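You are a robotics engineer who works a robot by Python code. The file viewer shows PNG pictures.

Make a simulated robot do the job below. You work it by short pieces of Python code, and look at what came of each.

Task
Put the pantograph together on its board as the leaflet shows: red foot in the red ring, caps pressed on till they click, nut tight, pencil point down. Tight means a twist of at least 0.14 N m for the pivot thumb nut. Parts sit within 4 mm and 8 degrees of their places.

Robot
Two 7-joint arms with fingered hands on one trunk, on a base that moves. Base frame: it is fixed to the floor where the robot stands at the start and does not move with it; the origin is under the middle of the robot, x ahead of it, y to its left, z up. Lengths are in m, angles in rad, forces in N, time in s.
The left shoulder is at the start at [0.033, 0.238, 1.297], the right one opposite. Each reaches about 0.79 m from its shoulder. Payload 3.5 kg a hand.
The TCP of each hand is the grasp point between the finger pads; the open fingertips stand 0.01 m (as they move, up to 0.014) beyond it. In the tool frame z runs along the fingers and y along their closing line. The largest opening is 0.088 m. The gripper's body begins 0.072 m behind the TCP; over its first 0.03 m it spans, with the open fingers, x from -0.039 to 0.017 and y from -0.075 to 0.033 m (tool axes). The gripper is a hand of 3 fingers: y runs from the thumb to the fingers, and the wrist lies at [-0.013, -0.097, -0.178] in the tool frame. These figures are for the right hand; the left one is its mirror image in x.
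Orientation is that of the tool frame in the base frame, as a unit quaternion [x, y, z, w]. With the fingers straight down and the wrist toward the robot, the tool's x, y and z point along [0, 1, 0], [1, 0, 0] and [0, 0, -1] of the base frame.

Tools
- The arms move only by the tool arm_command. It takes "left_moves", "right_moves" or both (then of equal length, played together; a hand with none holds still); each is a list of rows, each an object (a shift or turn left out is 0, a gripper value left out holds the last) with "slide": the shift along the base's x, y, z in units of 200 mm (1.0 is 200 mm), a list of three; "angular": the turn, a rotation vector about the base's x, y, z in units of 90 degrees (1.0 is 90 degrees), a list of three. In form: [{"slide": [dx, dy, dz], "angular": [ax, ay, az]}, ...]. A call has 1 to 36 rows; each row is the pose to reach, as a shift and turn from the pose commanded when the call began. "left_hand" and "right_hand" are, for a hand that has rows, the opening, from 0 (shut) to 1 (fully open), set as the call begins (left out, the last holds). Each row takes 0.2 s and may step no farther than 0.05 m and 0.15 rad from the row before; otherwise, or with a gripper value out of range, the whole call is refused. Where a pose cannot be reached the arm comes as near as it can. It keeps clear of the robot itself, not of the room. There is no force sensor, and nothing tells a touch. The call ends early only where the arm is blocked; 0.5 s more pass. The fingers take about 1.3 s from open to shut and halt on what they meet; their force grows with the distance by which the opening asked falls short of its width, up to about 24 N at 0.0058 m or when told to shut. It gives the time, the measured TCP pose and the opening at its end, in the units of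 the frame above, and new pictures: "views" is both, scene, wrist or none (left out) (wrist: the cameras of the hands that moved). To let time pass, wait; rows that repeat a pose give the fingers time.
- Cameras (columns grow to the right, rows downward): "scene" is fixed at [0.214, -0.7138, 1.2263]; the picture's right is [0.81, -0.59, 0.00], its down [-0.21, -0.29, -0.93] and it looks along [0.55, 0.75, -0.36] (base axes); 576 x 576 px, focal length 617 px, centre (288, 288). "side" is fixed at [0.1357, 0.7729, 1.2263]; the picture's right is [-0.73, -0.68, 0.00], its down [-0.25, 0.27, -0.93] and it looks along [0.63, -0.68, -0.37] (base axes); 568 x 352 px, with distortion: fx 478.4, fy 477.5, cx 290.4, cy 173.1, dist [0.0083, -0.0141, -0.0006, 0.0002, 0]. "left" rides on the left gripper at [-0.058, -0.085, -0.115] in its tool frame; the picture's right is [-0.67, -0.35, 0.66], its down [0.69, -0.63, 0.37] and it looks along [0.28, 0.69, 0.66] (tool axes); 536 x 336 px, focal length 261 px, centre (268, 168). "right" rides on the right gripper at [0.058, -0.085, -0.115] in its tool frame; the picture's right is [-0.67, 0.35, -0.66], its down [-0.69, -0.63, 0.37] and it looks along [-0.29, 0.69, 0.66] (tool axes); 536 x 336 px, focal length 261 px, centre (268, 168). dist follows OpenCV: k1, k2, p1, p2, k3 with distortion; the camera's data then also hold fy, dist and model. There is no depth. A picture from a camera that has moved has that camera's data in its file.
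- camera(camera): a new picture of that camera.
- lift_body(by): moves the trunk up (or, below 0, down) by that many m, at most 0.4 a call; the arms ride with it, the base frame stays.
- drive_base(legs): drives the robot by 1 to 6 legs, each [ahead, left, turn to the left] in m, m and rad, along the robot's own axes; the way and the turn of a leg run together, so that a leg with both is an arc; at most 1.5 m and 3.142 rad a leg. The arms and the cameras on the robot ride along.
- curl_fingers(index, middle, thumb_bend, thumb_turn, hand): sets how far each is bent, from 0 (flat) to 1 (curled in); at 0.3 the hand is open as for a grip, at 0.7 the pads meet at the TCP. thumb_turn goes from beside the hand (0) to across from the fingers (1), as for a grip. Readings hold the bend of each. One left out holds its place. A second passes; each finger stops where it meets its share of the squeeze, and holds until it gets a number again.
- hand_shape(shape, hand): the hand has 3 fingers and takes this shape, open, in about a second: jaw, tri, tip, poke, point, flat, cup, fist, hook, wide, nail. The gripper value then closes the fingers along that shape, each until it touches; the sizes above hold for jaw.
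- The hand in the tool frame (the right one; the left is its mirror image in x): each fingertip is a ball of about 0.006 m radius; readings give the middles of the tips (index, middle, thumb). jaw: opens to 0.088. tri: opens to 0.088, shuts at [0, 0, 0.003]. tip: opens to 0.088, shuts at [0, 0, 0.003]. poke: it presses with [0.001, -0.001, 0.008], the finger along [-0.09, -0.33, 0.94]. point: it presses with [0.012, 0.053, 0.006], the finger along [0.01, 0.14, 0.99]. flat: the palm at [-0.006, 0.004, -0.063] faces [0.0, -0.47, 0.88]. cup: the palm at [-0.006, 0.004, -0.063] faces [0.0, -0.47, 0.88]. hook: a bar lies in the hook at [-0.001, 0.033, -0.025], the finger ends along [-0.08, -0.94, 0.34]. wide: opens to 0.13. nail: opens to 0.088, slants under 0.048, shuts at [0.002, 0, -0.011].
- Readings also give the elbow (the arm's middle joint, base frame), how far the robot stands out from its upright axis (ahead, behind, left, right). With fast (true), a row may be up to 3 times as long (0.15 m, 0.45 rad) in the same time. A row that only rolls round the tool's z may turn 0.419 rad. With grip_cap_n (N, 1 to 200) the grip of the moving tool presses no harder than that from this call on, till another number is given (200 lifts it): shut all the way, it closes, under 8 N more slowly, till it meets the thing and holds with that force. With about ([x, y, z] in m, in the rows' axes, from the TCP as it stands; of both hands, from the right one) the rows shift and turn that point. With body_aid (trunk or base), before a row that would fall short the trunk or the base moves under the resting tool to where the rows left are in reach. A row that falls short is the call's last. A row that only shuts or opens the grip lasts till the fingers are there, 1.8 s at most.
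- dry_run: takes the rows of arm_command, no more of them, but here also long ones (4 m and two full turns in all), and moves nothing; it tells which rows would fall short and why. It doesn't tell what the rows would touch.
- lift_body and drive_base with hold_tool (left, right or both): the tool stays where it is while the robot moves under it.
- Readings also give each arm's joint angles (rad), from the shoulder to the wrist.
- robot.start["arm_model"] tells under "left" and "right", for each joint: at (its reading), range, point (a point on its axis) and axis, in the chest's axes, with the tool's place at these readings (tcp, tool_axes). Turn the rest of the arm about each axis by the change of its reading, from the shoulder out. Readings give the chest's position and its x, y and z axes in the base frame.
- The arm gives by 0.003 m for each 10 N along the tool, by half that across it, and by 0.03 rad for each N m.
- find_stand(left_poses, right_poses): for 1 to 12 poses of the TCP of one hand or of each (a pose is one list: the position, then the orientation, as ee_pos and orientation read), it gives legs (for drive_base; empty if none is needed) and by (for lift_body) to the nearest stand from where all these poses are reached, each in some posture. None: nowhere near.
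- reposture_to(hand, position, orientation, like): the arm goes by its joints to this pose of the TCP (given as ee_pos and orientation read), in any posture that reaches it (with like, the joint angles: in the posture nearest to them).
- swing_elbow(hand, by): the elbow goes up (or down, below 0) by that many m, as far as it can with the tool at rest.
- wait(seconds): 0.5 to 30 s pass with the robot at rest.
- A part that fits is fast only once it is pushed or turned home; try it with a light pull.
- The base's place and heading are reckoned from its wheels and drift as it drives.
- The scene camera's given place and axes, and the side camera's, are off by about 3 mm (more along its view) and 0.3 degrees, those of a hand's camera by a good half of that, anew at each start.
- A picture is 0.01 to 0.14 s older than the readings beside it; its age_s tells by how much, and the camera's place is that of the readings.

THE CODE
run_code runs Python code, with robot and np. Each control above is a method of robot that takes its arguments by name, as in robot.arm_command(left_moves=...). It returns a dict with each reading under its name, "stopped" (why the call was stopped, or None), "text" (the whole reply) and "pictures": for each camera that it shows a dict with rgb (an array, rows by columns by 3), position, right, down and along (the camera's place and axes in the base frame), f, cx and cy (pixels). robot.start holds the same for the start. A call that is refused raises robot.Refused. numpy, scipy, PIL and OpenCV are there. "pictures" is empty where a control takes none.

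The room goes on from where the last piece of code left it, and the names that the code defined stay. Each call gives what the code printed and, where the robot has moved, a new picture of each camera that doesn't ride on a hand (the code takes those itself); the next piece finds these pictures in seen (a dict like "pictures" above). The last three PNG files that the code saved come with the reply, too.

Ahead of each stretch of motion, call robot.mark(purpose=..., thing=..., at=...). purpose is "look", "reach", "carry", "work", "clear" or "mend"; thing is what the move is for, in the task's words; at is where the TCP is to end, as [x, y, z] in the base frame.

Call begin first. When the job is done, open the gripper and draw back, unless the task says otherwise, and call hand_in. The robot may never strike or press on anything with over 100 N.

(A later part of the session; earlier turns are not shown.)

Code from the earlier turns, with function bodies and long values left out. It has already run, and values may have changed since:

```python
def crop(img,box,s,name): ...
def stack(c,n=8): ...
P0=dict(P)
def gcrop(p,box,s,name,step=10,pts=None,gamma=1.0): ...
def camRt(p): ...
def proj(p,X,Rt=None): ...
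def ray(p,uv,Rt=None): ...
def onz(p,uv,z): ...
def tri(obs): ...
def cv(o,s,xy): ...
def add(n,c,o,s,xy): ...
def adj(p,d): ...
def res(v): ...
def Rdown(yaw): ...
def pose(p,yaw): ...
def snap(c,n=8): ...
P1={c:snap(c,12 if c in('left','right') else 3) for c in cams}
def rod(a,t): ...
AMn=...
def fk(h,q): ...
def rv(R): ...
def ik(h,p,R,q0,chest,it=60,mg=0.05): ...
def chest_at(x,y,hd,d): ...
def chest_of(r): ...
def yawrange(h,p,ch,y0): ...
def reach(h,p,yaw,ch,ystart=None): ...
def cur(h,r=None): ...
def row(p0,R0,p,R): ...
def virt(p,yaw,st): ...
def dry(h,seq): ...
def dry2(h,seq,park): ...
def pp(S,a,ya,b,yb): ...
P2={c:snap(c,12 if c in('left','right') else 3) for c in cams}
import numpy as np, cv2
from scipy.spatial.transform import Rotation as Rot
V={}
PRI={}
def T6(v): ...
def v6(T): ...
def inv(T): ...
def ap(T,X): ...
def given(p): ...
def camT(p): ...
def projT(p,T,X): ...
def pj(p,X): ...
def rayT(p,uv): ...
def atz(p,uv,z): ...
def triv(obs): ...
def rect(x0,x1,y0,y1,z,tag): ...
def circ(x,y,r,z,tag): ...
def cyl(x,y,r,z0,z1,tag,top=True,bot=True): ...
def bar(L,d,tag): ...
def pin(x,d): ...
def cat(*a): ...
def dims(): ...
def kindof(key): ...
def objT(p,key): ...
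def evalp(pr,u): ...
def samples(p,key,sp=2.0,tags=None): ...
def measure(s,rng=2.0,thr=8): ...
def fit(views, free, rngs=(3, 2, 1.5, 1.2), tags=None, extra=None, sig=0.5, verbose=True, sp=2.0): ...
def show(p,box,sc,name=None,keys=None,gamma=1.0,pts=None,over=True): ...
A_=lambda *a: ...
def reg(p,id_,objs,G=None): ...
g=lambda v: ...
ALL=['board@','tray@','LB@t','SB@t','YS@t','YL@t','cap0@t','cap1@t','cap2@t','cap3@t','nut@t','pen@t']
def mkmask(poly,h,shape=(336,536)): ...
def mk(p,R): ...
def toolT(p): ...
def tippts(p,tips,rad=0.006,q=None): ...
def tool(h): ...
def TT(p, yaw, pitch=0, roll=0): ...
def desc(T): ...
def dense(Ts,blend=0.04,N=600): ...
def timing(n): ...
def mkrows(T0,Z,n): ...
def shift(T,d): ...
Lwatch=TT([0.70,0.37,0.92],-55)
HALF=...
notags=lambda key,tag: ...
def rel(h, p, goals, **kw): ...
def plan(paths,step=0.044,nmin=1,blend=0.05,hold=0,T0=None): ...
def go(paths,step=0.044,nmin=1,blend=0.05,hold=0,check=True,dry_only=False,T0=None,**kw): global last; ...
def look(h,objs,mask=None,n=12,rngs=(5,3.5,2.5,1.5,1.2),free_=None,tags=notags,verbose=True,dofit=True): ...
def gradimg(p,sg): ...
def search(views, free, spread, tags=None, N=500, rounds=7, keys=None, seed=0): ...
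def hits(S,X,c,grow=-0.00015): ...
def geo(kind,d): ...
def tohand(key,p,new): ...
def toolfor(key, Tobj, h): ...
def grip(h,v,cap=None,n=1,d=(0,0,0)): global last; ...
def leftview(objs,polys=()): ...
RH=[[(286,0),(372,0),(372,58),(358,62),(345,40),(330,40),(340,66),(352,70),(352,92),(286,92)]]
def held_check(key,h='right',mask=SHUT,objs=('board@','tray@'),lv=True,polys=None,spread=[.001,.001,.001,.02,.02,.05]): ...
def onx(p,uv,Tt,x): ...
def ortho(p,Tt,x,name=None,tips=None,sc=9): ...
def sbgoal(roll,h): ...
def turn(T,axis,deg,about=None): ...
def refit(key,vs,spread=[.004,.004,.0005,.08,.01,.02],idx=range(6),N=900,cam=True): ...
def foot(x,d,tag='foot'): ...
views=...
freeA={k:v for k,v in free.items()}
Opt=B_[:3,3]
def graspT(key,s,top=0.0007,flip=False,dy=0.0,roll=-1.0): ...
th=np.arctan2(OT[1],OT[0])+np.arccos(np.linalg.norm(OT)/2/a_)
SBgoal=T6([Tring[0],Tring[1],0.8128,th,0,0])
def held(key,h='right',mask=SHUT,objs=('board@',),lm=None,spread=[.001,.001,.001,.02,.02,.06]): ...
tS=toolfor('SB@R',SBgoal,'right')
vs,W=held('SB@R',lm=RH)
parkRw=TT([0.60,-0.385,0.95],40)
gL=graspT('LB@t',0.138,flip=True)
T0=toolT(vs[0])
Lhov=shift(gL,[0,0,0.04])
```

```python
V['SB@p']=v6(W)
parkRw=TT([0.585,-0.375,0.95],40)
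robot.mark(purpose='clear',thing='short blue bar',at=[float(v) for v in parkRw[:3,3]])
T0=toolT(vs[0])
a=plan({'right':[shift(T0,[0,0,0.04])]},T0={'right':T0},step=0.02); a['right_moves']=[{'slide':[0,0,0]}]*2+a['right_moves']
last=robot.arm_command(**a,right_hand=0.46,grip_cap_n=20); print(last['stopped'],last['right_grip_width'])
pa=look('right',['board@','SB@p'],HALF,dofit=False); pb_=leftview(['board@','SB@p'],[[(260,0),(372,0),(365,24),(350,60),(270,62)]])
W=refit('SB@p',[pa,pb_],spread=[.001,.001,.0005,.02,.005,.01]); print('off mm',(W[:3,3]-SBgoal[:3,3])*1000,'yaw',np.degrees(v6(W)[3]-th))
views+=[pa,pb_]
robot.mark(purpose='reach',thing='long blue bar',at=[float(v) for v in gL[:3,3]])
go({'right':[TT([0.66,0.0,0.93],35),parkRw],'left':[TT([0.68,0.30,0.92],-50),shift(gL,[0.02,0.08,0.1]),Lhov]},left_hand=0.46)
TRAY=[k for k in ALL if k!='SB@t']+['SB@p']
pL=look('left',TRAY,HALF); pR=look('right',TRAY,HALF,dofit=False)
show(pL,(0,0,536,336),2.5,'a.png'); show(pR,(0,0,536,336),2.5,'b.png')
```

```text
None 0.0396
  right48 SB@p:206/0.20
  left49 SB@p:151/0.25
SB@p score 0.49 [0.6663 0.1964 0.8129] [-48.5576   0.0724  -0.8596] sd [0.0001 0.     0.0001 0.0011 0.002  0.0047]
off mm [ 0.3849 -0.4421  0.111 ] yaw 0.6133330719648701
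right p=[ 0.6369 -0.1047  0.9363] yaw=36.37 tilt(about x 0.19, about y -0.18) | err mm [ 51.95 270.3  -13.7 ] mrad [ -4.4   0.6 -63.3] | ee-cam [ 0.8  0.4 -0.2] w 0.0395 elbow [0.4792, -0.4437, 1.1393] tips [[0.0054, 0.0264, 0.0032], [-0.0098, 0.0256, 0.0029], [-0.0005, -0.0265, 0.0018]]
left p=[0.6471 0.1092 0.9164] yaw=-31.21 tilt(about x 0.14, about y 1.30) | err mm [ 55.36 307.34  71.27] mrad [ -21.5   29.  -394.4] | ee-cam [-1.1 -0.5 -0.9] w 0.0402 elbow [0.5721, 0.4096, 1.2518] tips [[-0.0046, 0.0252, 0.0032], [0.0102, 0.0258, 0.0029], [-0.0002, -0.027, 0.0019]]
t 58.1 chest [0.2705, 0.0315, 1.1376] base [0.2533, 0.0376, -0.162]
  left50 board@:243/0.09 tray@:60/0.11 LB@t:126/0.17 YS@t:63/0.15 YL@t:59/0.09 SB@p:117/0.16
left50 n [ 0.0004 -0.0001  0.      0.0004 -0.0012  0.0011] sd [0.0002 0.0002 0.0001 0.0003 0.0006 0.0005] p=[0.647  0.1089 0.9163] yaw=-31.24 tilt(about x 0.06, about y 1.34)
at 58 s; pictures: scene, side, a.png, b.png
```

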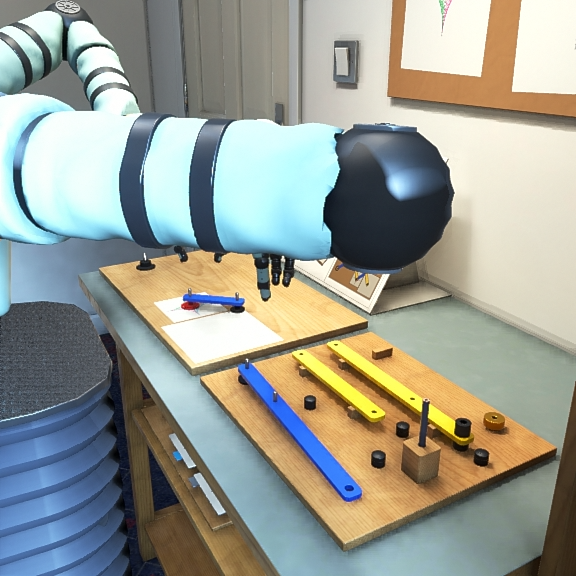

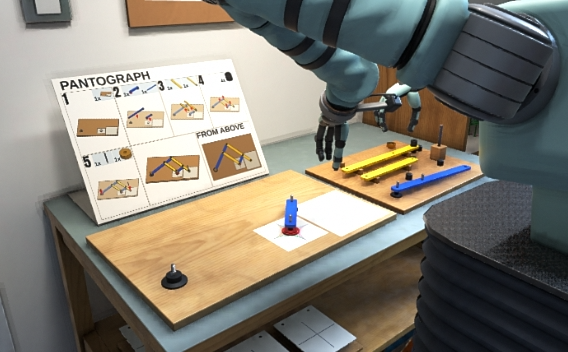

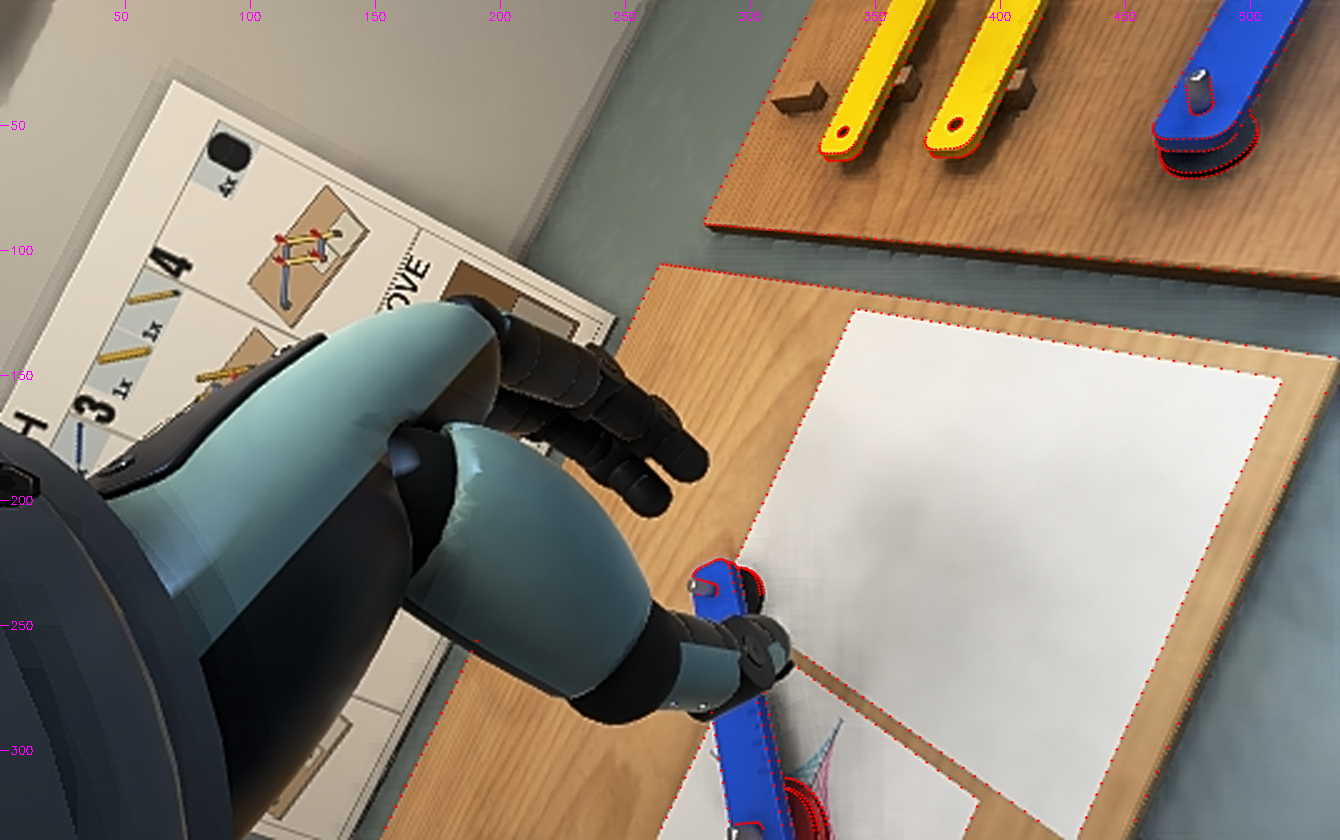

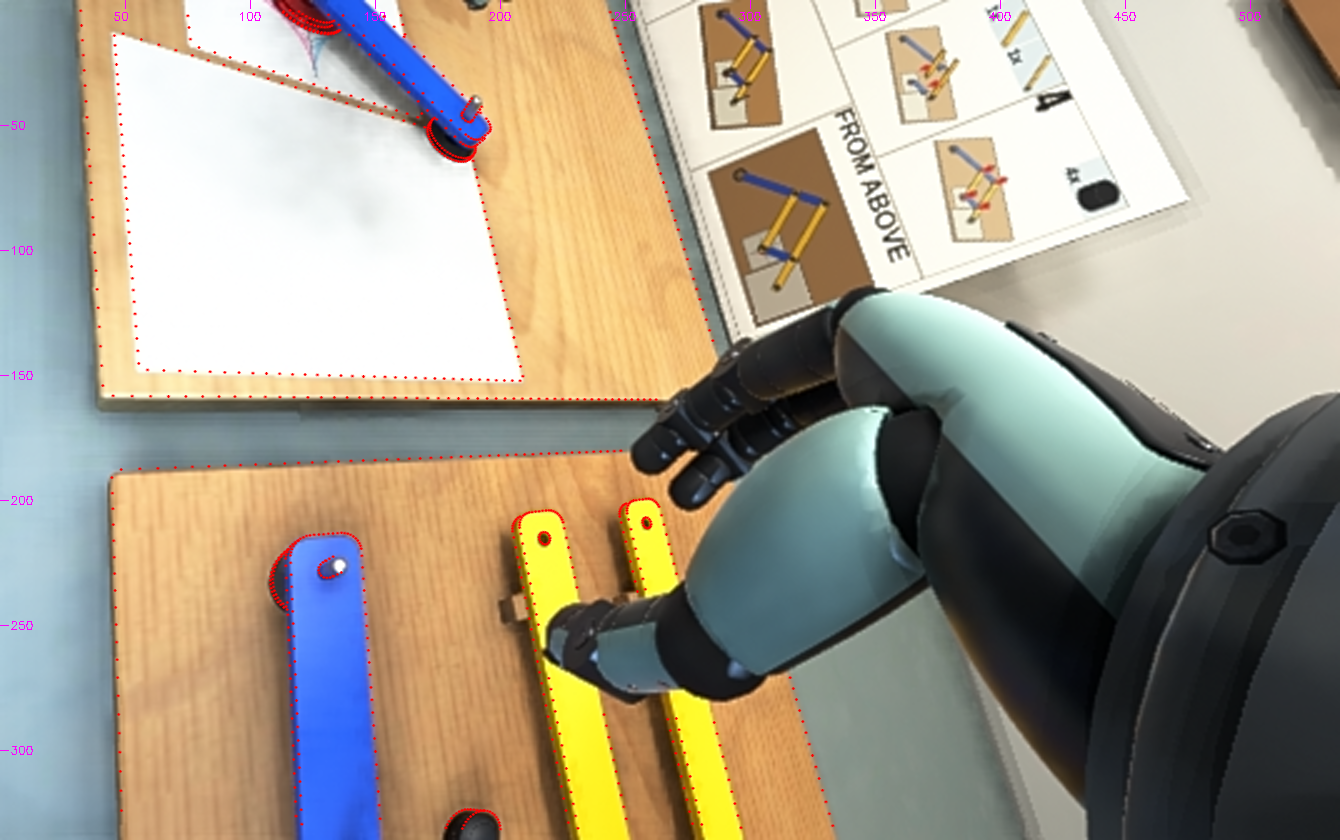

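```python
print(last['text']); print({k:v for k,v in last.items() if k not in('text','pictures') and not k.startswith(('left_','right_'))})
```

```text
time: 58.1
left_ee_pos: [0.646, 0.1087, 0.9155]
left_orientation: [0.871, 0.49, 0.011, -0.007]
left_grip_width: 0.0402
left_shape: jaw
left_bend: [0.52, 0.52, 0.5, 1.0]
left_fingertips: [[-0.0046, 0.0252, 0.0032], [0.0102, 0.0258, 0.0029], [-0.0002, -0.027, 0.0019]]
left_joint angles: [-1.161, 2.559, 1.152, 2.423, 1.03, -1.072, 1.916]
left_elbow: [0.5721, 0.4096, 1.2518]
left hand out of reach, approached as far as the arm can: row 8 (row 8: joint 1, 2 at its end (1 is at the shoulder); short by 0.043 m and 0.07 rad)
right_ee_pos: [0.6377, -0.1043, 0.9361]
right_orientation: [0.452, 0.892, -0.003, 0.001]
right_grip_width: 0.0395
right_shape: jaw
right_bend: [0.52, 0.52, 0.52, 1.0]
right_fingertips: [[0.0054, 0.0264, 0.0032], [-0.0098, 0.0256, 0.0029], [-0.0005, -0.0265, 0.0018]]
right_joint angles: [1.384, 1.115, -1.234, 2.358, 1.332, -1.237, 1.236]
right_elbow: [0.4792, -0.4437, 1.1393]
left joints allow a turn about the tool's z of: [0.524, 0.0]
right joints allow a turn about the tool's z of: [1.047, -2.269]
trunk travel left (down, up): [-0.214, 0.24]
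robot x, y, heading: [0.2533, 0.0376, -0.162]
stands out: [0.453, 0.265, 0.496, 0.5]
chest position: [0.2705, 0.0315, 1.1376]
chest axes: [[0.9754, -0.1581, -0.1537], [0.16, 0.9871, -0.0001], [0.1518, -0.0245, 0.9881]]
{'stopped': None, 'time': 58.1, 'left hand out of reach, approached as far as the arm can': 'row 8 (row 8: joint 1, 2 at its end (1 is at the shoulder); short by 0.043 m and 0.07 rad)', "left joints allow a turn about the tool's z of": [0.524, 0.0], "right joints allow a turn about the tool's z of": [1.047, -2.269], 'trunk travel left (down, up)': [-0.214, 0.24], 'robot x, y, heading': [0.2533, 0.0376, -0.162], 'stands out': [0.453, 0.265, 0.496, 0.5], 'chest position': [0.2705, 0.0315, 1.1376], 'chest axes': [[0.9754, -0.1581, -0.1537], [0.16, 0.9871, -0.0001], [0.1518, -0.0245, 0.9881]]}
at 58 s; pictures: none, as the robot has not moved
```

```python
def nullscan(h,T,ch,q0,step=0.06,n=120):
    q,e,el=ik(h,T[:3,3],T[:3,:3],q0,ch,150,mg=0.02)
    if e>1e-3: return []
    out=[(q,el)]
    for sg in(1,-1):
        qq=q.copy(); prev=None
        for i in range(n):
            x,Rx,pts,axs=fk(h,qq); J=np.vstack([np.cross(axs,x-pts).T,axs.T]); nv=np.linalg.svd(J)[2][-1]
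            nv=nv*(sg*np.sign(nv[2]) if prev is None else np.sign(nv@prev)); prev=nv
            q2,e,el=ik(h,T[:3,3],T[:3,:3],qq+nv*step,ch,10,mg=0.02)
            if e>1e-3 or np.linalg.norm(q2-qq)<step*0.3: break
            qq=q2; out=out+[(qq,el)] if sg>0 else [(qq,el)]+out
    return out
def margin(h,q): rg=AMn[h]['rg']; return np.minimum(q-rg[:,0],rg[:,1]-q).min()
ch=chest_of(last)
LBgoal=T6([Opt[0],Opt[1],0.8125,th,0,0]); V['LB@goal']=v6(LBgoal); gLp=graspT('LB@goal',0.138,flip=True)
for nm,T in [('hover+.1',shift(gL,[0,0,0.1])),('grasp',gL),('mid',TT([0.72,0.1,0.88],-70)),('place',gLp),('now',tool('left'))]:
    o=nullscan('left',T,ch,[1.3,0.2,-1.3,1.9,1.0,-1.5,1.5]); print(nm,len(o))
    for q,el in o[::max(1,len(o)//7)]: print('   ',np.round(q,2),np.round(el,2),'m %.2f'%margin('left',q))
```

```text
hover+.1 71
    [ 2.94 -0.38 -2.26  1.55  2.42 -0.59  2.07] [ 0.39 -0.02  1.3 ] m 0.02
    [ 2.72 -0.24 -2.14  1.56  2.09 -0.84  2.35] [ 0.45 -0.    1.3 ] m 0.16
    [ 2.44 -0.11 -1.94  1.57  1.88 -1.22  2.52] [0.53 0.03 1.28] m 0.30
    [ 2.13 -0.02 -1.71  1.57  1.75 -1.64  2.62] [0.59 0.05 1.22] m 0.38
    [ 1.8  -0.02 -1.47  1.57  1.65 -2.07  2.67] [0.61 0.08 1.14] m 0.33
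    [ 1.47 -0.09 -1.23  1.57  1.55 -2.49  2.68] [0.6  0.09 1.05] m 0.31
    [ 1.15 -0.24 -1.01  1.56  1.31 -2.79  2.56] [0.55 0.08 0.97] m 0.08
    [ 0.94 -0.38 -0.88  1.55  0.91 -2.72  2.23] [0.49 0.07 0.94] m 0.02
grasp 58
    [ 2.39 -0.38 -2.2   1.41  1.83 -0.96  2.57] [ 0.49 -0.02  1.22] m 0.02
    [ 2.16 -0.26 -2.04  1.42  1.68 -1.26  2.63] [0.54 0.01 1.19] m 0.15
    [ 1.9  -0.16 -1.85  1.43  1.54 -1.58  2.65] [0.58 0.04 1.14] m 0.24
    [ 1.63 -0.11 -1.65  1.43  1.4  -1.88  2.61] [0.6  0.07 1.08] m 0.29
    [ 1.35 -0.12 -1.43  1.43  1.22 -2.13  2.52] [0.58 0.09 1.01] m 0.28
    [ 1.09 -0.18 -1.24  1.43  0.97 -2.27  2.35] [0.55 0.1  0.96] m 0.22
    [ 0.88 -0.27 -1.08  1.42  0.67 -2.27  2.11] [0.5  0.1  0.92] m 0.13
    [ 0.69 -0.37 -0.96  1.41  0.36 -2.18  1.85] [0.45 0.09 0.9 ] m 0.03
mid 241
    [ 2.19  0.96 -2.53  2.05 -1.17 -0.1   3.07] [0.62 0.34 1.3 ] m -0.07
    [ 2.18  0.97 -2.52  2.05 -1.11 -0.08  3.  ] [0.62 0.34 1.29] m 0.01
    [ 2.13  1.02 -2.44  2.05  0.3  -0.04  1.53] [0.62 0.36 1.28] m 0.13
    [ 1.79  1.21 -1.97  2.07  1.49 -0.39  0.34] [0.61 0.42 1.22] m 0.45
    [ 0.75  0.96 -0.61  2.05  1.6  -1.38  0.31] [0.56 0.44 1.  ] m 0.46
    [ 0.58 -0.12  0.24  2.04  1.7  -2.83  0.43] [0.48 0.19 0.87] m 0.04
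    [ 0.58 -0.13  0.25  2.04  1.71 -2.84  0.44] [0.48 0.19 0.87] m 0.02
    [ 0.58 -0.15  0.27  2.04  1.72 -2.89  0.45] [0.48 0.18 0.87] m -0.03
place 33
    [ 1.2   1.14 -1.39  1.05  2.84 -1.89 -1.64] [0.6  0.44 1.1 ] m 0.02
    [ 1.12  1.12 -1.23  1.05  2.78 -1.96 -1.57] [0.6  0.44 1.09] m 0.08
    [ 1.04  1.1  -1.05  1.05  2.72 -2.05 -1.48] [0.59 0.44 1.07] m 0.14
    [ 0.97  1.06 -0.88  1.04  2.67 -2.15 -1.4 ] [0.59 0.44 1.05] m 0.20
    [ 0.91  1.01 -0.72  1.04  2.62 -2.27 -1.3 ] [0.58 0.44 1.04] m 0.24
    [ 0.86  0.95 -0.56  1.04  2.59 -2.4  -1.2 ] [0.58 0.43 1.02] m 0.27
    [ 0.82  0.89 -0.42  1.04  2.58 -2.54 -1.09] [0.58 0.42 1.01] m 0.28
    [ 0.8   0.84 -0.3   1.03  2.6  -2.69 -0.97] [0.58 0.41 0.99] m 0.17
    [ 0.79  0.79 -0.21  1.03  2.65 -2.84 -0.84] [0.58 0.41 0.99] m 0.02
now 0
at 58 s; pictures: none, as the robot has not moved
```

```python
parkRw=TT([0.60,-0.385,0.955],30)
o=nullscan('right',parkRw,ch,last['right_joint angles']); print(len(o))
for q,el in o[::max(1,len(o)//10)]: print('   ',np.round(q,2),np.round(el,2),'m %.2f'%margin('right',q))
o=nullscan('left',tool('left'),ch,last['left_joint angles']); print(len(o))
for q,el in o[::max(1,len(o)//10)]: print('   ',np.round(q,2),np.round(el,2),'m %.2f'%margin('left',q))
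```

```text
152
    [ 2.44  1.99 -2.55  2.12  2.04 -0.72 -0.17] [ 0.26 -0.5   1.22] m 0.01
    [ 1.8   1.96 -1.92  2.15  2.09 -0.68 -0.19] [ 0.26 -0.5   1.23] m 0.36
    [ 1.17  1.96 -1.28  2.15  2.15 -0.65 -0.22] [ 0.26 -0.5   1.24] m 0.36
    [ 0.53  1.98 -0.65  2.13  2.23 -0.62 -0.26] [ 0.26 -0.49  1.24] m 0.39
    [-0.02  2.13 -0.2   2.09  2.5  -0.46 -0.54] [ 0.28 -0.48  1.28] m 0.37
    [-0.11  2.26 -0.19  2.08  2.84 -0.38 -0.87] [ 0.29 -0.46  1.31] m 0.02
    [-0.12  2.27 -0.19  2.08  2.88 -0.37 -0.91] [ 0.3  -0.46  1.31] m -0.02
    [-0.11  2.26 -0.19  2.08  2.84 -0.38 -0.87] [ 0.29 -0.46  1.31] m 0.02
    [-0.12  2.27 -0.19  2.08  2.88 -0.37 -0.91] [ 0.3  -0.46  1.31] m -0.02
    [-0.11  2.26 -0.19  2.08  2.84 -0.38 -0.87] [ 0.29 -0.46  1.31] m 0.02
    [-0.12  2.27 -0.19  2.08  2.88 -0.37 -0.91] [ 0.3  -0.46  1.31] m -0.02
0
at 58 s; pictures: none, as the robot has not moved
```

```python
o=nullscan('right',parkRw,ch,[0.6,0.7,-0.2,2.2,1.6,-2.0,1.0]); print(len(o))
for q,el in o[::max(1,len(o)//10)]: print('   ',np.round(q,2),np.round(el,2),'m %.2f'%margin('right',q))
hovL=shift(gL,[0.01,0.02,0.13])
o=nullscan('left',hovL,ch,[1.47,-0.09,-1.23,1.57,1.55,-2.3,2.65]); print(len(o))
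for q,el in o[::max(1,len(o)//10)]: print('   ',np.round(q,2),np.round(el,2),'m %.2f'%margin('left',q))
go({'right':[parkRw]},dry_only=True)
```

```text
141
    [-1.57  1.91  1.45  2.02  2.15 -0.67 -0.22] [ 0.26 -0.5   1.23] m -0.41
    [-1.31  1.91  1.2   2.02  2.16 -0.68 -0.21] [ 0.26 -0.5   1.23] m -0.15
    [-1.18  1.9   1.08  2.02  2.16 -0.68 -0.21] [ 0.26 -0.5   1.23] m -0.02
    [-1.39  1.91  1.29  2.02  2.15 -0.67 -0.21] [ 0.26 -0.5   1.23] m -0.24
    [-1.13  1.9   1.04  2.03  2.16 -0.68 -0.21] [ 0.26 -0.5   1.23] m 0.02
    [-1.24  1.9   1.14  2.02  2.16 -0.68 -0.21] [ 0.26 -0.5   1.23] m -0.09
    [-0.63  1.88  0.56  2.05  2.16 -0.71 -0.17] [ 0.26 -0.5   1.22] m 0.46
    [-0.1   1.66  0.19  2.09  2.03 -0.99  0.02] [ 0.24 -0.51  1.16] m 0.43
    [ 0.12  1.2   0.29  2.1   1.96 -1.59  0.26] [ 0.26 -0.5   1.03] m 0.41
    [ 0.31  0.79  0.44  2.11  2.05 -2.23  0.5 ] [ 0.31 -0.44  0.93] m 0.40
    [ 0.45  0.54  0.57  2.12  2.34 -2.84  0.85] [ 0.36 -0.39  0.9 ] m 0.02
169
    [ 2.95 -0.26 -2.25  1.65  2.34 -0.59  2.09] [ 0.4  -0.    1.33] m 0.02
    [ 2.57 -0.03 -1.99  1.67  1.93 -1.1   2.46] [0.51 0.04 1.32] m 0.37
    [ 2.08  0.09 -1.62  1.68  1.77 -1.78  2.63] [0.61 0.08 1.23] m 0.37
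    [ 1.59  0.02 -1.23  1.67  1.7  -2.49  2.75] [0.62 0.1  1.09] m 0.25
    [ 1.38 -0.08 -1.08  1.67  1.72 -2.84  2.83] [0.6  0.1  1.03] m 0.02
    [ 1.38 -0.08 -1.08  1.67  1.72 -2.84  2.83] [0.6  0.1  1.03] m 0.02
    [ 1.38 -0.08 -1.08  1.67  1.72 -2.84  2.83] [0.6  0.1  1.03] m 0.02
    [ 1.38 -0.08 -1.08  1.67  1.72 -2.84  2.83] [0.6  0.1  1.03] m 0.02
    [ 1.38 -0.08 -1.08  1.67  1.72 -2.84  2.83] [0.6  0.1  1.03] m 0.02
    [ 1.38 -0.08 -1.08  1.67  1.72 -2.84  2.83] [0.6  0.1  1.03] m 0.02
    [ 1.38 -0.08 -1.08  1.67  1.72 -2.84  2.83] [0.6  0.1  1.03] m 0.02
9 every row is in reach
at 58 s; pictures: scene, side
```

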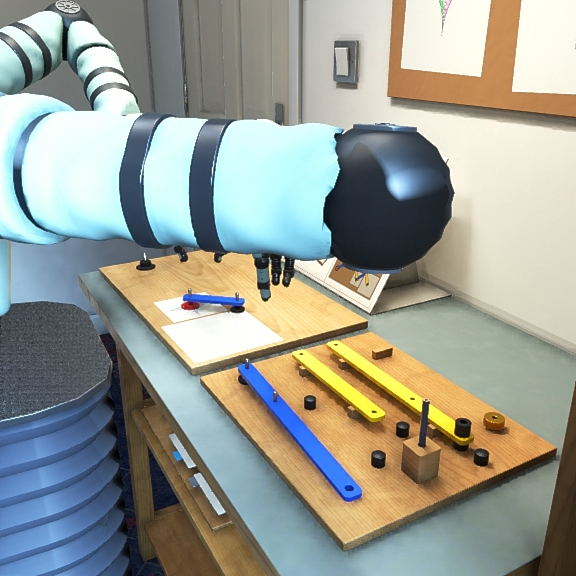

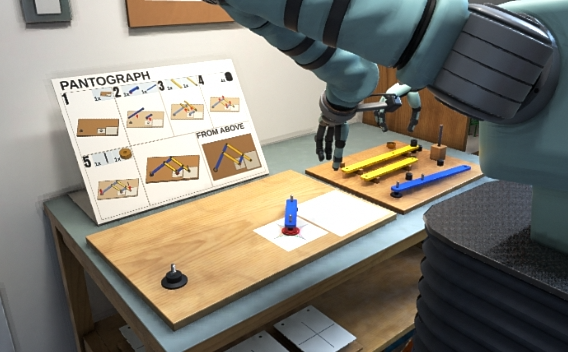

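```python
def jpath(h,T,like,n=9):
    q0=np.array(last[h+'_joint angles']); q1,e,_=ik(h,T[:3,3],T[:3,:3],like,ch,100); print('goal',np.round(q1,2),e)
    for u in np.linspace(0,1,n):
        x,R,pts,_=fk(h,q0+(q1-q0)*u); print('  tcp',np.round(ch[1]@x+ch[0],3),'z',np.round(ch[1]@R[:,2],2),'wrist',np.round(ch[1]@pts[5]+ch[0],2),'elbow',np.round(ch[1]@pts[3]+ch[0],2))
    return q1
qRp=jpath('right',parkRw,[0.25,0.9,0.4,2.1,2.0,-2.05,0.43])
hovL=shift(gL,[0.01,0.02,0.11]); qLh=jpath('left',hovL,[1.65,0.0,-1.3,1.65,1.68,-2.3,2.7])
```

```text
goal [ 0.26  0.9   0.4   2.11  2.01 -2.05  0.42] 5.917105111516654e-05
  tcp [ 0.635 -0.105  0.937] z [ 0.   -0.01 -1.  ] wrist [ 0.56 -0.17  1.12] elbow [ 0.48 -0.45  1.14]
  tcp [ 0.646 -0.111  0.949] z [ 0.02  0.   -1.  ] wrist [ 0.57 -0.18  1.13] elbow [ 0.47 -0.45  1.11]
  tcp [ 0.655 -0.126  0.96 ] z [ 0.02  0.01 -1.  ] wrist [ 0.58 -0.2   1.14] elbow [ 0.46 -0.45  1.08]
  tcp [ 0.663 -0.151  0.968] z [ 0.03  0.02 -1.  ] wrist [ 0.59 -0.22  1.14] elbow [ 0.44 -0.46  1.05]
  tcp [ 0.666 -0.185  0.973] z [ 0.03  0.03 -1.  ] wrist [ 0.59 -0.26  1.15] elbow [ 0.42 -0.46  1.03]
  tcp [ 0.663 -0.227  0.974] z [ 0.02  0.03 -1.  ] wrist [ 0.59 -0.3   1.15] elbow [ 0.4  -0.46  1.  ]
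  tcp [ 0.652 -0.276  0.97 ] z [ 0.02  0.03 -1.  ] wrist [ 0.58 -0.35  1.15] elbow [ 0.37 -0.46  0.98]
  tcp [ 0.632 -0.33   0.963] z [ 0.01  0.02 -1.  ] wrist [ 0.55 -0.39  1.14] elbow [ 0.33 -0.46  0.97]
  tcp [ 0.6   -0.385  0.955] z [-0. -0. -1.] wrist [ 0.52 -0.44  1.13] elbow [ 0.3  -0.46  0.96]
goal [ 1.64  0.03 -1.34  1.66  1.64 -2.31  2.71] 4.371169201517835e-06
  tcp [0.644 0.109 0.918] z [ 0.01  0.02 -1.  ] wrist [0.57 0.17 1.1 ] elbow [0.57 0.41 1.25]
  tcp [0.751 0.258 0.988] z [ 0.22  0.11 -0.97] wrist [0.62 0.25 1.14] elbow [0.5  0.48 1.28]
  tcp [0.774 0.388 1.019] z [ 0.29  0.07 -0.96] wrist [0.64 0.34 1.16] elbow [0.43 0.53 1.23]
  tcp [0.771 0.439 0.974] z [ 0.27 -0.1  -0.96] wrist [0.65 0.39 1.13] elbow [0.41 0.56 1.15]
  tcp [0.784 0.377 0.899] z [ 0.18 -0.35 -0.92] wrist [0.68 0.37 1.08] elbow [0.45 0.53 1.05]
  tcp [0.795 0.222 0.858] z [-0.01 -0.53 -0.85] wrist [0.72 0.26 1.04] elbow [0.53 0.46 0.99]
  tcp [0.764 0.041 0.87 ] z [-0.22 -0.49 -0.84] wrist [0.72 0.1  1.06] elbow [0.6  0.35 0.98]
  tcp [ 0.686 -0.101  0.9  ] z [-0.26 -0.25 -0.93] wrist [ 0.64 -0.06  1.09] elbow [0.64 0.22 1.03]
  tcp [ 0.602 -0.178  0.915] z [ 0.03  0.05 -1.  ] wrist [ 0.5  -0.16  1.09] elbow [0.62 0.1  1.1 ]
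at 58 s; pictures: none, as the robot has not moved
```

```python
def repost(h,T,like):
    global last
    last=robot.reposture_to(hand=h,position=[float(v) for v in T[:3,3]],orientation=[float(v) for v in Rot.from_matrix(T[:3,:3]).as_quat()],like=[float(v) for v in like])
    print(h,desc(tool(h)),last['stopped'],last[h+'_joint angles'],last[h+'_elbow'],'t',last['time'],[l for l in last['text'].split('\n') if 'reach' in l])
robot.mark(purpose='clear',thing='short blue bar',at=[float(v) for v in parkRw[:3,3]])
repost('right',parkRw,qRp)
robot.mark(purpose='reach',thing='long blue bar',at=[float(v) for v in gL[:3,3]])
repost('left',hovL,qLh)
pL=look('left',TRAY,HALF); pR=look('right',TRAY,HALF,dofit=False)
show(pL,(0,0,536,336),2.5,'a.png'); show(pR,(0,0,536,336),2.5,'b.png')
```

```text
right p=[ 0.6006 -0.3843  0.9565] yaw=30.14 tilt(about x 0.06, about y 0.15) None [0.223, 0.974, 0.375, 2.115, 2.004, -1.937, 0.389] [0.2866, -0.4692, 0.9756] t 61.1 []
left p=[ 0.6018 -0.1786  0.9136] yaw=-8.64 tilt(about x -1.07, about y 2.86) None [1.684, 0.051, -1.361, 1.679, 1.667, -2.274, 2.723] [0.6262, 0.1012, 1.1144] t 66.1 []
  left52 board@:33/0.11 tray@:71/0.12 LB@t:213/0.15 YS@t:121/0.09 YL@t:179/0.12 cap0@t:61/0.22 cap1@t:58/0.20 cap2@t:60/0.27 cap3@t:52/0.19 nut@t:74/0.19 pen@t:13/0.41 SB@p:26/0.21
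left52 n [-0.0019  0.0004 -0.0004 -0.0001 -0.0009 -0.002 ] sd [0.0002 0.0001 0.0001 0.0002 0.0006 0.0004] p=[ 0.602  -0.1769  0.9151] yaw=-8.55 tilt(about x -1.04, about y 2.92)
at 66 s; pictures: scene, side, a.png, b.png
```

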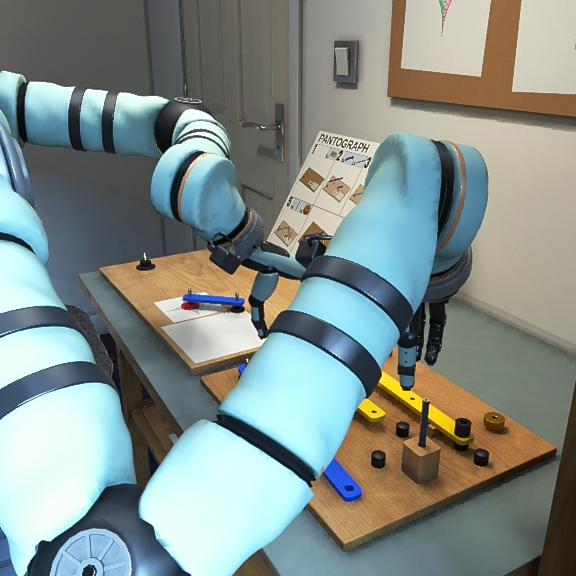

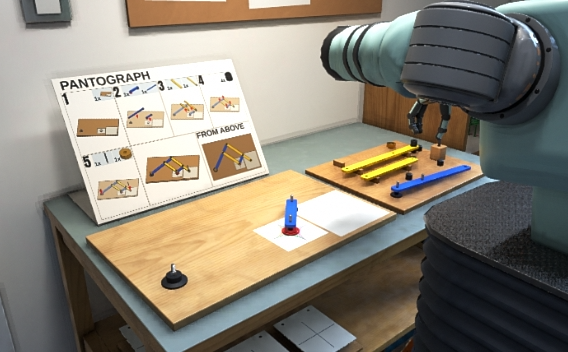

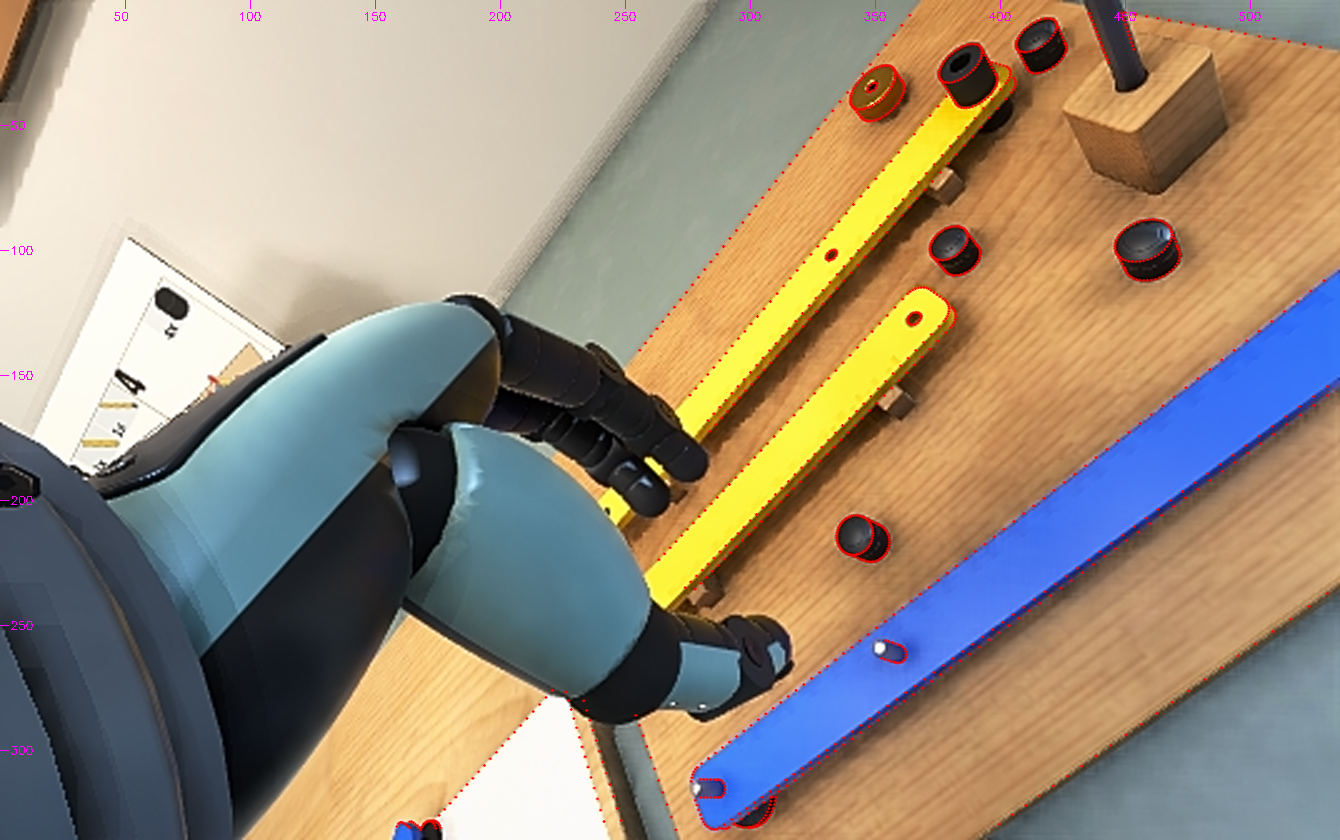

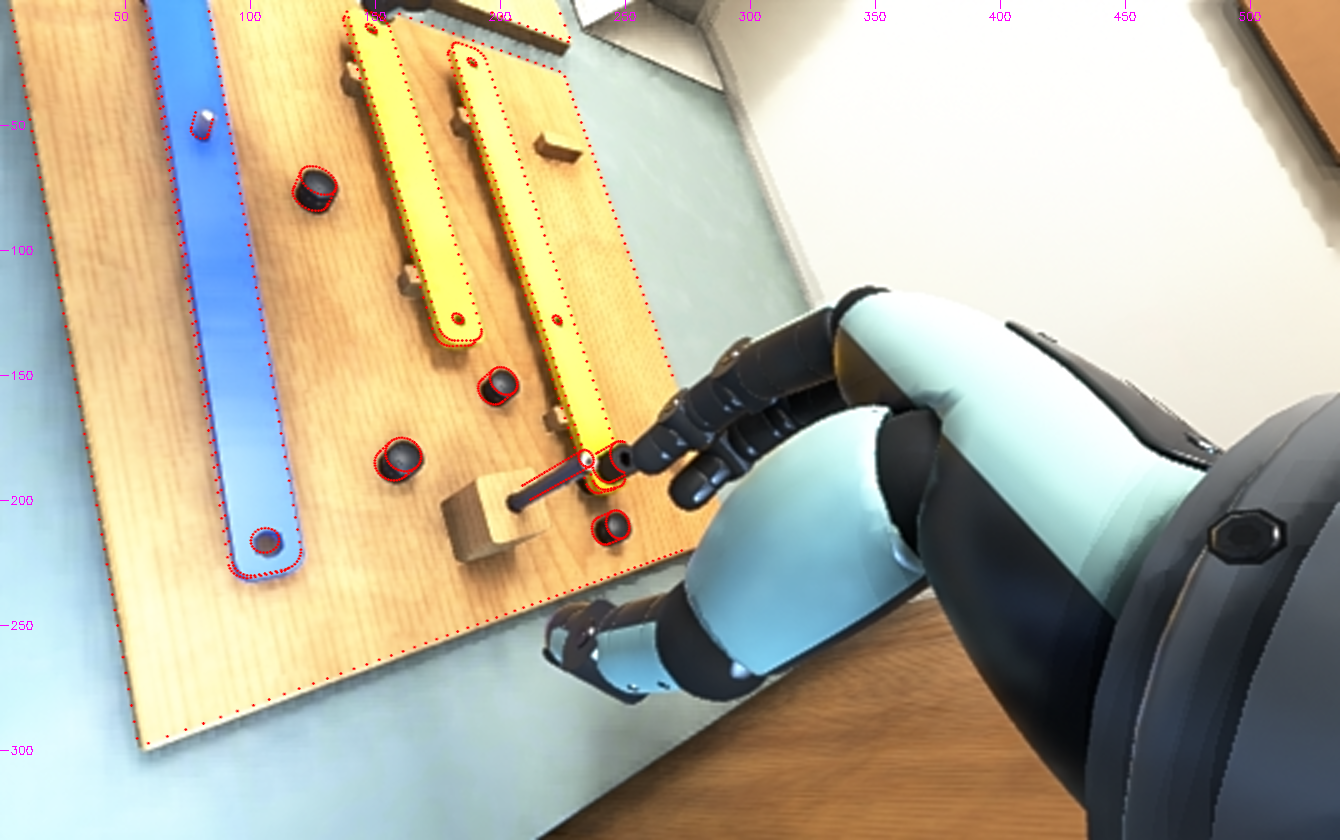

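```python
pR['mask'][0:8,150:185]=True
fit([pR],{'n_'+pR['id']:None},rngs=(4,3,2,1.2),tags=notags)
views+=[pL,pR]
def globalfit(extra={},rngs=(1.5,1.2)):
    for p in views:
        if 'id' in p and 'n_'+p['id'] not in freeA: freeA['n_'+p['id']]=None; PRI['n_'+p['id']]=(np.zeros(6),A_(.001,.001,.001,.0012,.0012,.0012)*p.get('loose',1))
    freeA.update(extra); G,SD=fit(views,freeA,rngs=rngs,tags=notags,verbose=False,sp=2.5)
    for k in freeA:
        if k in('m_left','m_right','board@','tray@','SB@p') or '@t' in k or k in extra: print(k,V[k])
    print({k:round(v*1000,2) for k,v in dims().items()})
pb_['loose']=4; V['SB@p'][4:]=0
globalfit({'SB@p':[0,1,2,3]})
gL=graspT('LB@t',0.138,top=0.0007,flip=True); print(desc(gL))
go({'left':[shift(gL,[0,0,0.05]),shift(gL,[0,0,0.0005])]},T0={'left':toolT(pL)},step=0.03,blend=0.04); print(last['left_joint angles'])
pL=look('left',TRAY,HALF); W=T6(V['LB@t']); print(toolT(pL)[:3,3]-gL[:3,3],ap(inv(W)@toolT(pL),last['left_fingertips']))
def rightview(objs,polys=()):
    p=look('right',objs,HALF,dofit=False)
    for po in polys: p['mask']|=mkmask(po,'right')
    return p
pR2=rightview(TRAY,[[(0,0),(200,0),(140,100),(30,110),(0,110)]]); fit([pR2],{'n_'+pR2['id']:None},rngs=(3,2,1.2),tags=notags)
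tp=last['left_fingertips']
show(pL,(200,0,536,336),3.5,'a.png',pts=tippts(pL,tp)); show(pR2,(30,30,150,130),10,'b.png',pts=tippts(pR2,tp,q=pL),gamma=.7)
```

```text
right53 board@:10/0.09 tray@:126/0.10 LB@t:164/0.20 YS@t:122/0.18 YL@t:182/0.21 cap0@t:47/0.09 cap1@t:49/0.07 cap2@t:51/0.17 cap3@t:47/0.09 pen@t:50/0.23
m_left [ 0.0001 -0.0005  0.0017 -0.0008  0.0018 -0.0032]
m_right [-0.001   0.0016  0.0006 -0.0008 -0.0018 -0.0008]
board@ [ 0.6881  0.4356  0.7921 -0.0895  0.      0.    ]
tray@ [ 0.5622 -0.0285  0.7897 -0.1124  0.      0.    ]
LB@t [ 0.5715 -0.3347  0.7971  1.422  -0.0531  0.    ]
SB@t [ 0.8059 -0.1565  0.8099 -1.7516  0.      0.    ]
YS@t [ 0.6955 -0.0885  0.8105 -1.6833  0.      0.    ]
YL@t [ 0.7549 -0.0949  0.8103 -1.6831  0.      0.    ]
nut@t [ 0.7922 -0.3483  0.7906  0.      0.      0.    ]
pen@t [ 0.656  -0.3543  0.882   0.      0.      0.    ]
cap0@t [ 0.6395 -0.1815  0.7906  0.      0.      0.    ]
cap1@t [ 0.6921 -0.2933  0.7906  0.      0.      0.    ]
cap2@t [ 0.6293 -0.3175  0.7906  0.      0.      0.    ]
cap3@t [ 0.724  -0.3827  0.7906  0.      0.      0.    ]
SB@p [ 0.6665  0.1965  0.8129 -0.8496  0.      0.    ]
{'a': 172.79, 'b': 86.36, 'w': 22.1, 't': 5.88, 'e': 11.94, 'rc': 6.61, 'rp': 2.88, 'hp': 14.0, 'rf': 12.76, 'hf': 18.88, 'rH': 4.72, 'rh': 2.69, 'rs': 8.66, 'hs': 15.82, 'bx0': -85.1, 'bx1': 232.96, 'by0': -448.85, 'by1': 48.48, 'px0': -75.69, 'px1': 73.85, 'py0': -439.79, 'py1': -295.12, 'sx0': -50.82, 'sx1': 48.9, 'sy0': -289.78, 'sy1': -190.05, 'pz': 1.27, 'ringx': -0.62, 'ringy': -239.69, 'rr1': 16.66, 'rr0': 13.09, 'ringz': 2.04, 'r1': 20.24, 'h1': 0.76, 'r2': 11.47, 'h2': 12.76, 'r3': 3.0, 'h3': 34.0, 'tx': 298.03, 'ty': 357.97, 'rcap': 7.67, 'hcap': 12.89, 'rn': 12.19, 'hn0': 3.9, 'hn1': 13.19, 'rnh': 2.67, 'rpen': 3.47, 'bw':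 16.0}
p=[ 0.5919 -0.1984  0.8052] yaw=-8.58 tilt(about x -1.00, about y 3.05)
left p=[ 0.5922 -0.1994  0.8059] yaw=-8.44 tilt(about x -0.98, about y 2.97) | err mm [ 0.35 -0.92  0.27] mrad [-1.2  0.5  2.5] | ee-cam [-0.7  0.2 -0.2] w 0.0402 elbow [0.5959, 0.0815, 1.0503] tips [[-0.0046, 0.0252, 0.0032], [0.0102, 0.0258, 0.0029], [-0.0002, -0.027, 0.0019]]
t 67.6 chest [0.2709, 0.0284, 1.1369] base [0.2533, 0.0376, -0.162]
[1.522, -0.103, -1.55, 1.449, 1.349, -2.019, 2.604]
  left54 board@:7/0.07 tray@:54/0.23 LB@t:234/0.19 YS@t:85/0.23 YL@t:86/0.11 cap1@t:81/0.21 cap2@t:94/0.31
left54 n [-0.      0.001   0.      0.001  -0.0011  0.0015] sd [0.0002 0.0001 0.0001 0.0002 0.0007 0.0005] p=[ 0.592  -0.1986  0.8058] yaw=-8.51 tilt(about x -1.07, about y 3.03)
[ 0.0001 -0.0001  0.0006] [[ 0.1333 -0.0254 -0.0014]
 [ 0.1481 -0.026  -0.0011]
 [ 0.1377  0.0268 -0.0011]]
  right55 board@:9/0.12 tray@:102/0.08 LB@t:104/0.20 YS@t:73/0.20 YL@t:174/0.18 cap1@t:48/0.09 cap2@t:52/0.13 cap3@t:48/0.15 pen@t:50/0.16
at 68 s; pictures: scene, side, a.png, b.png
```

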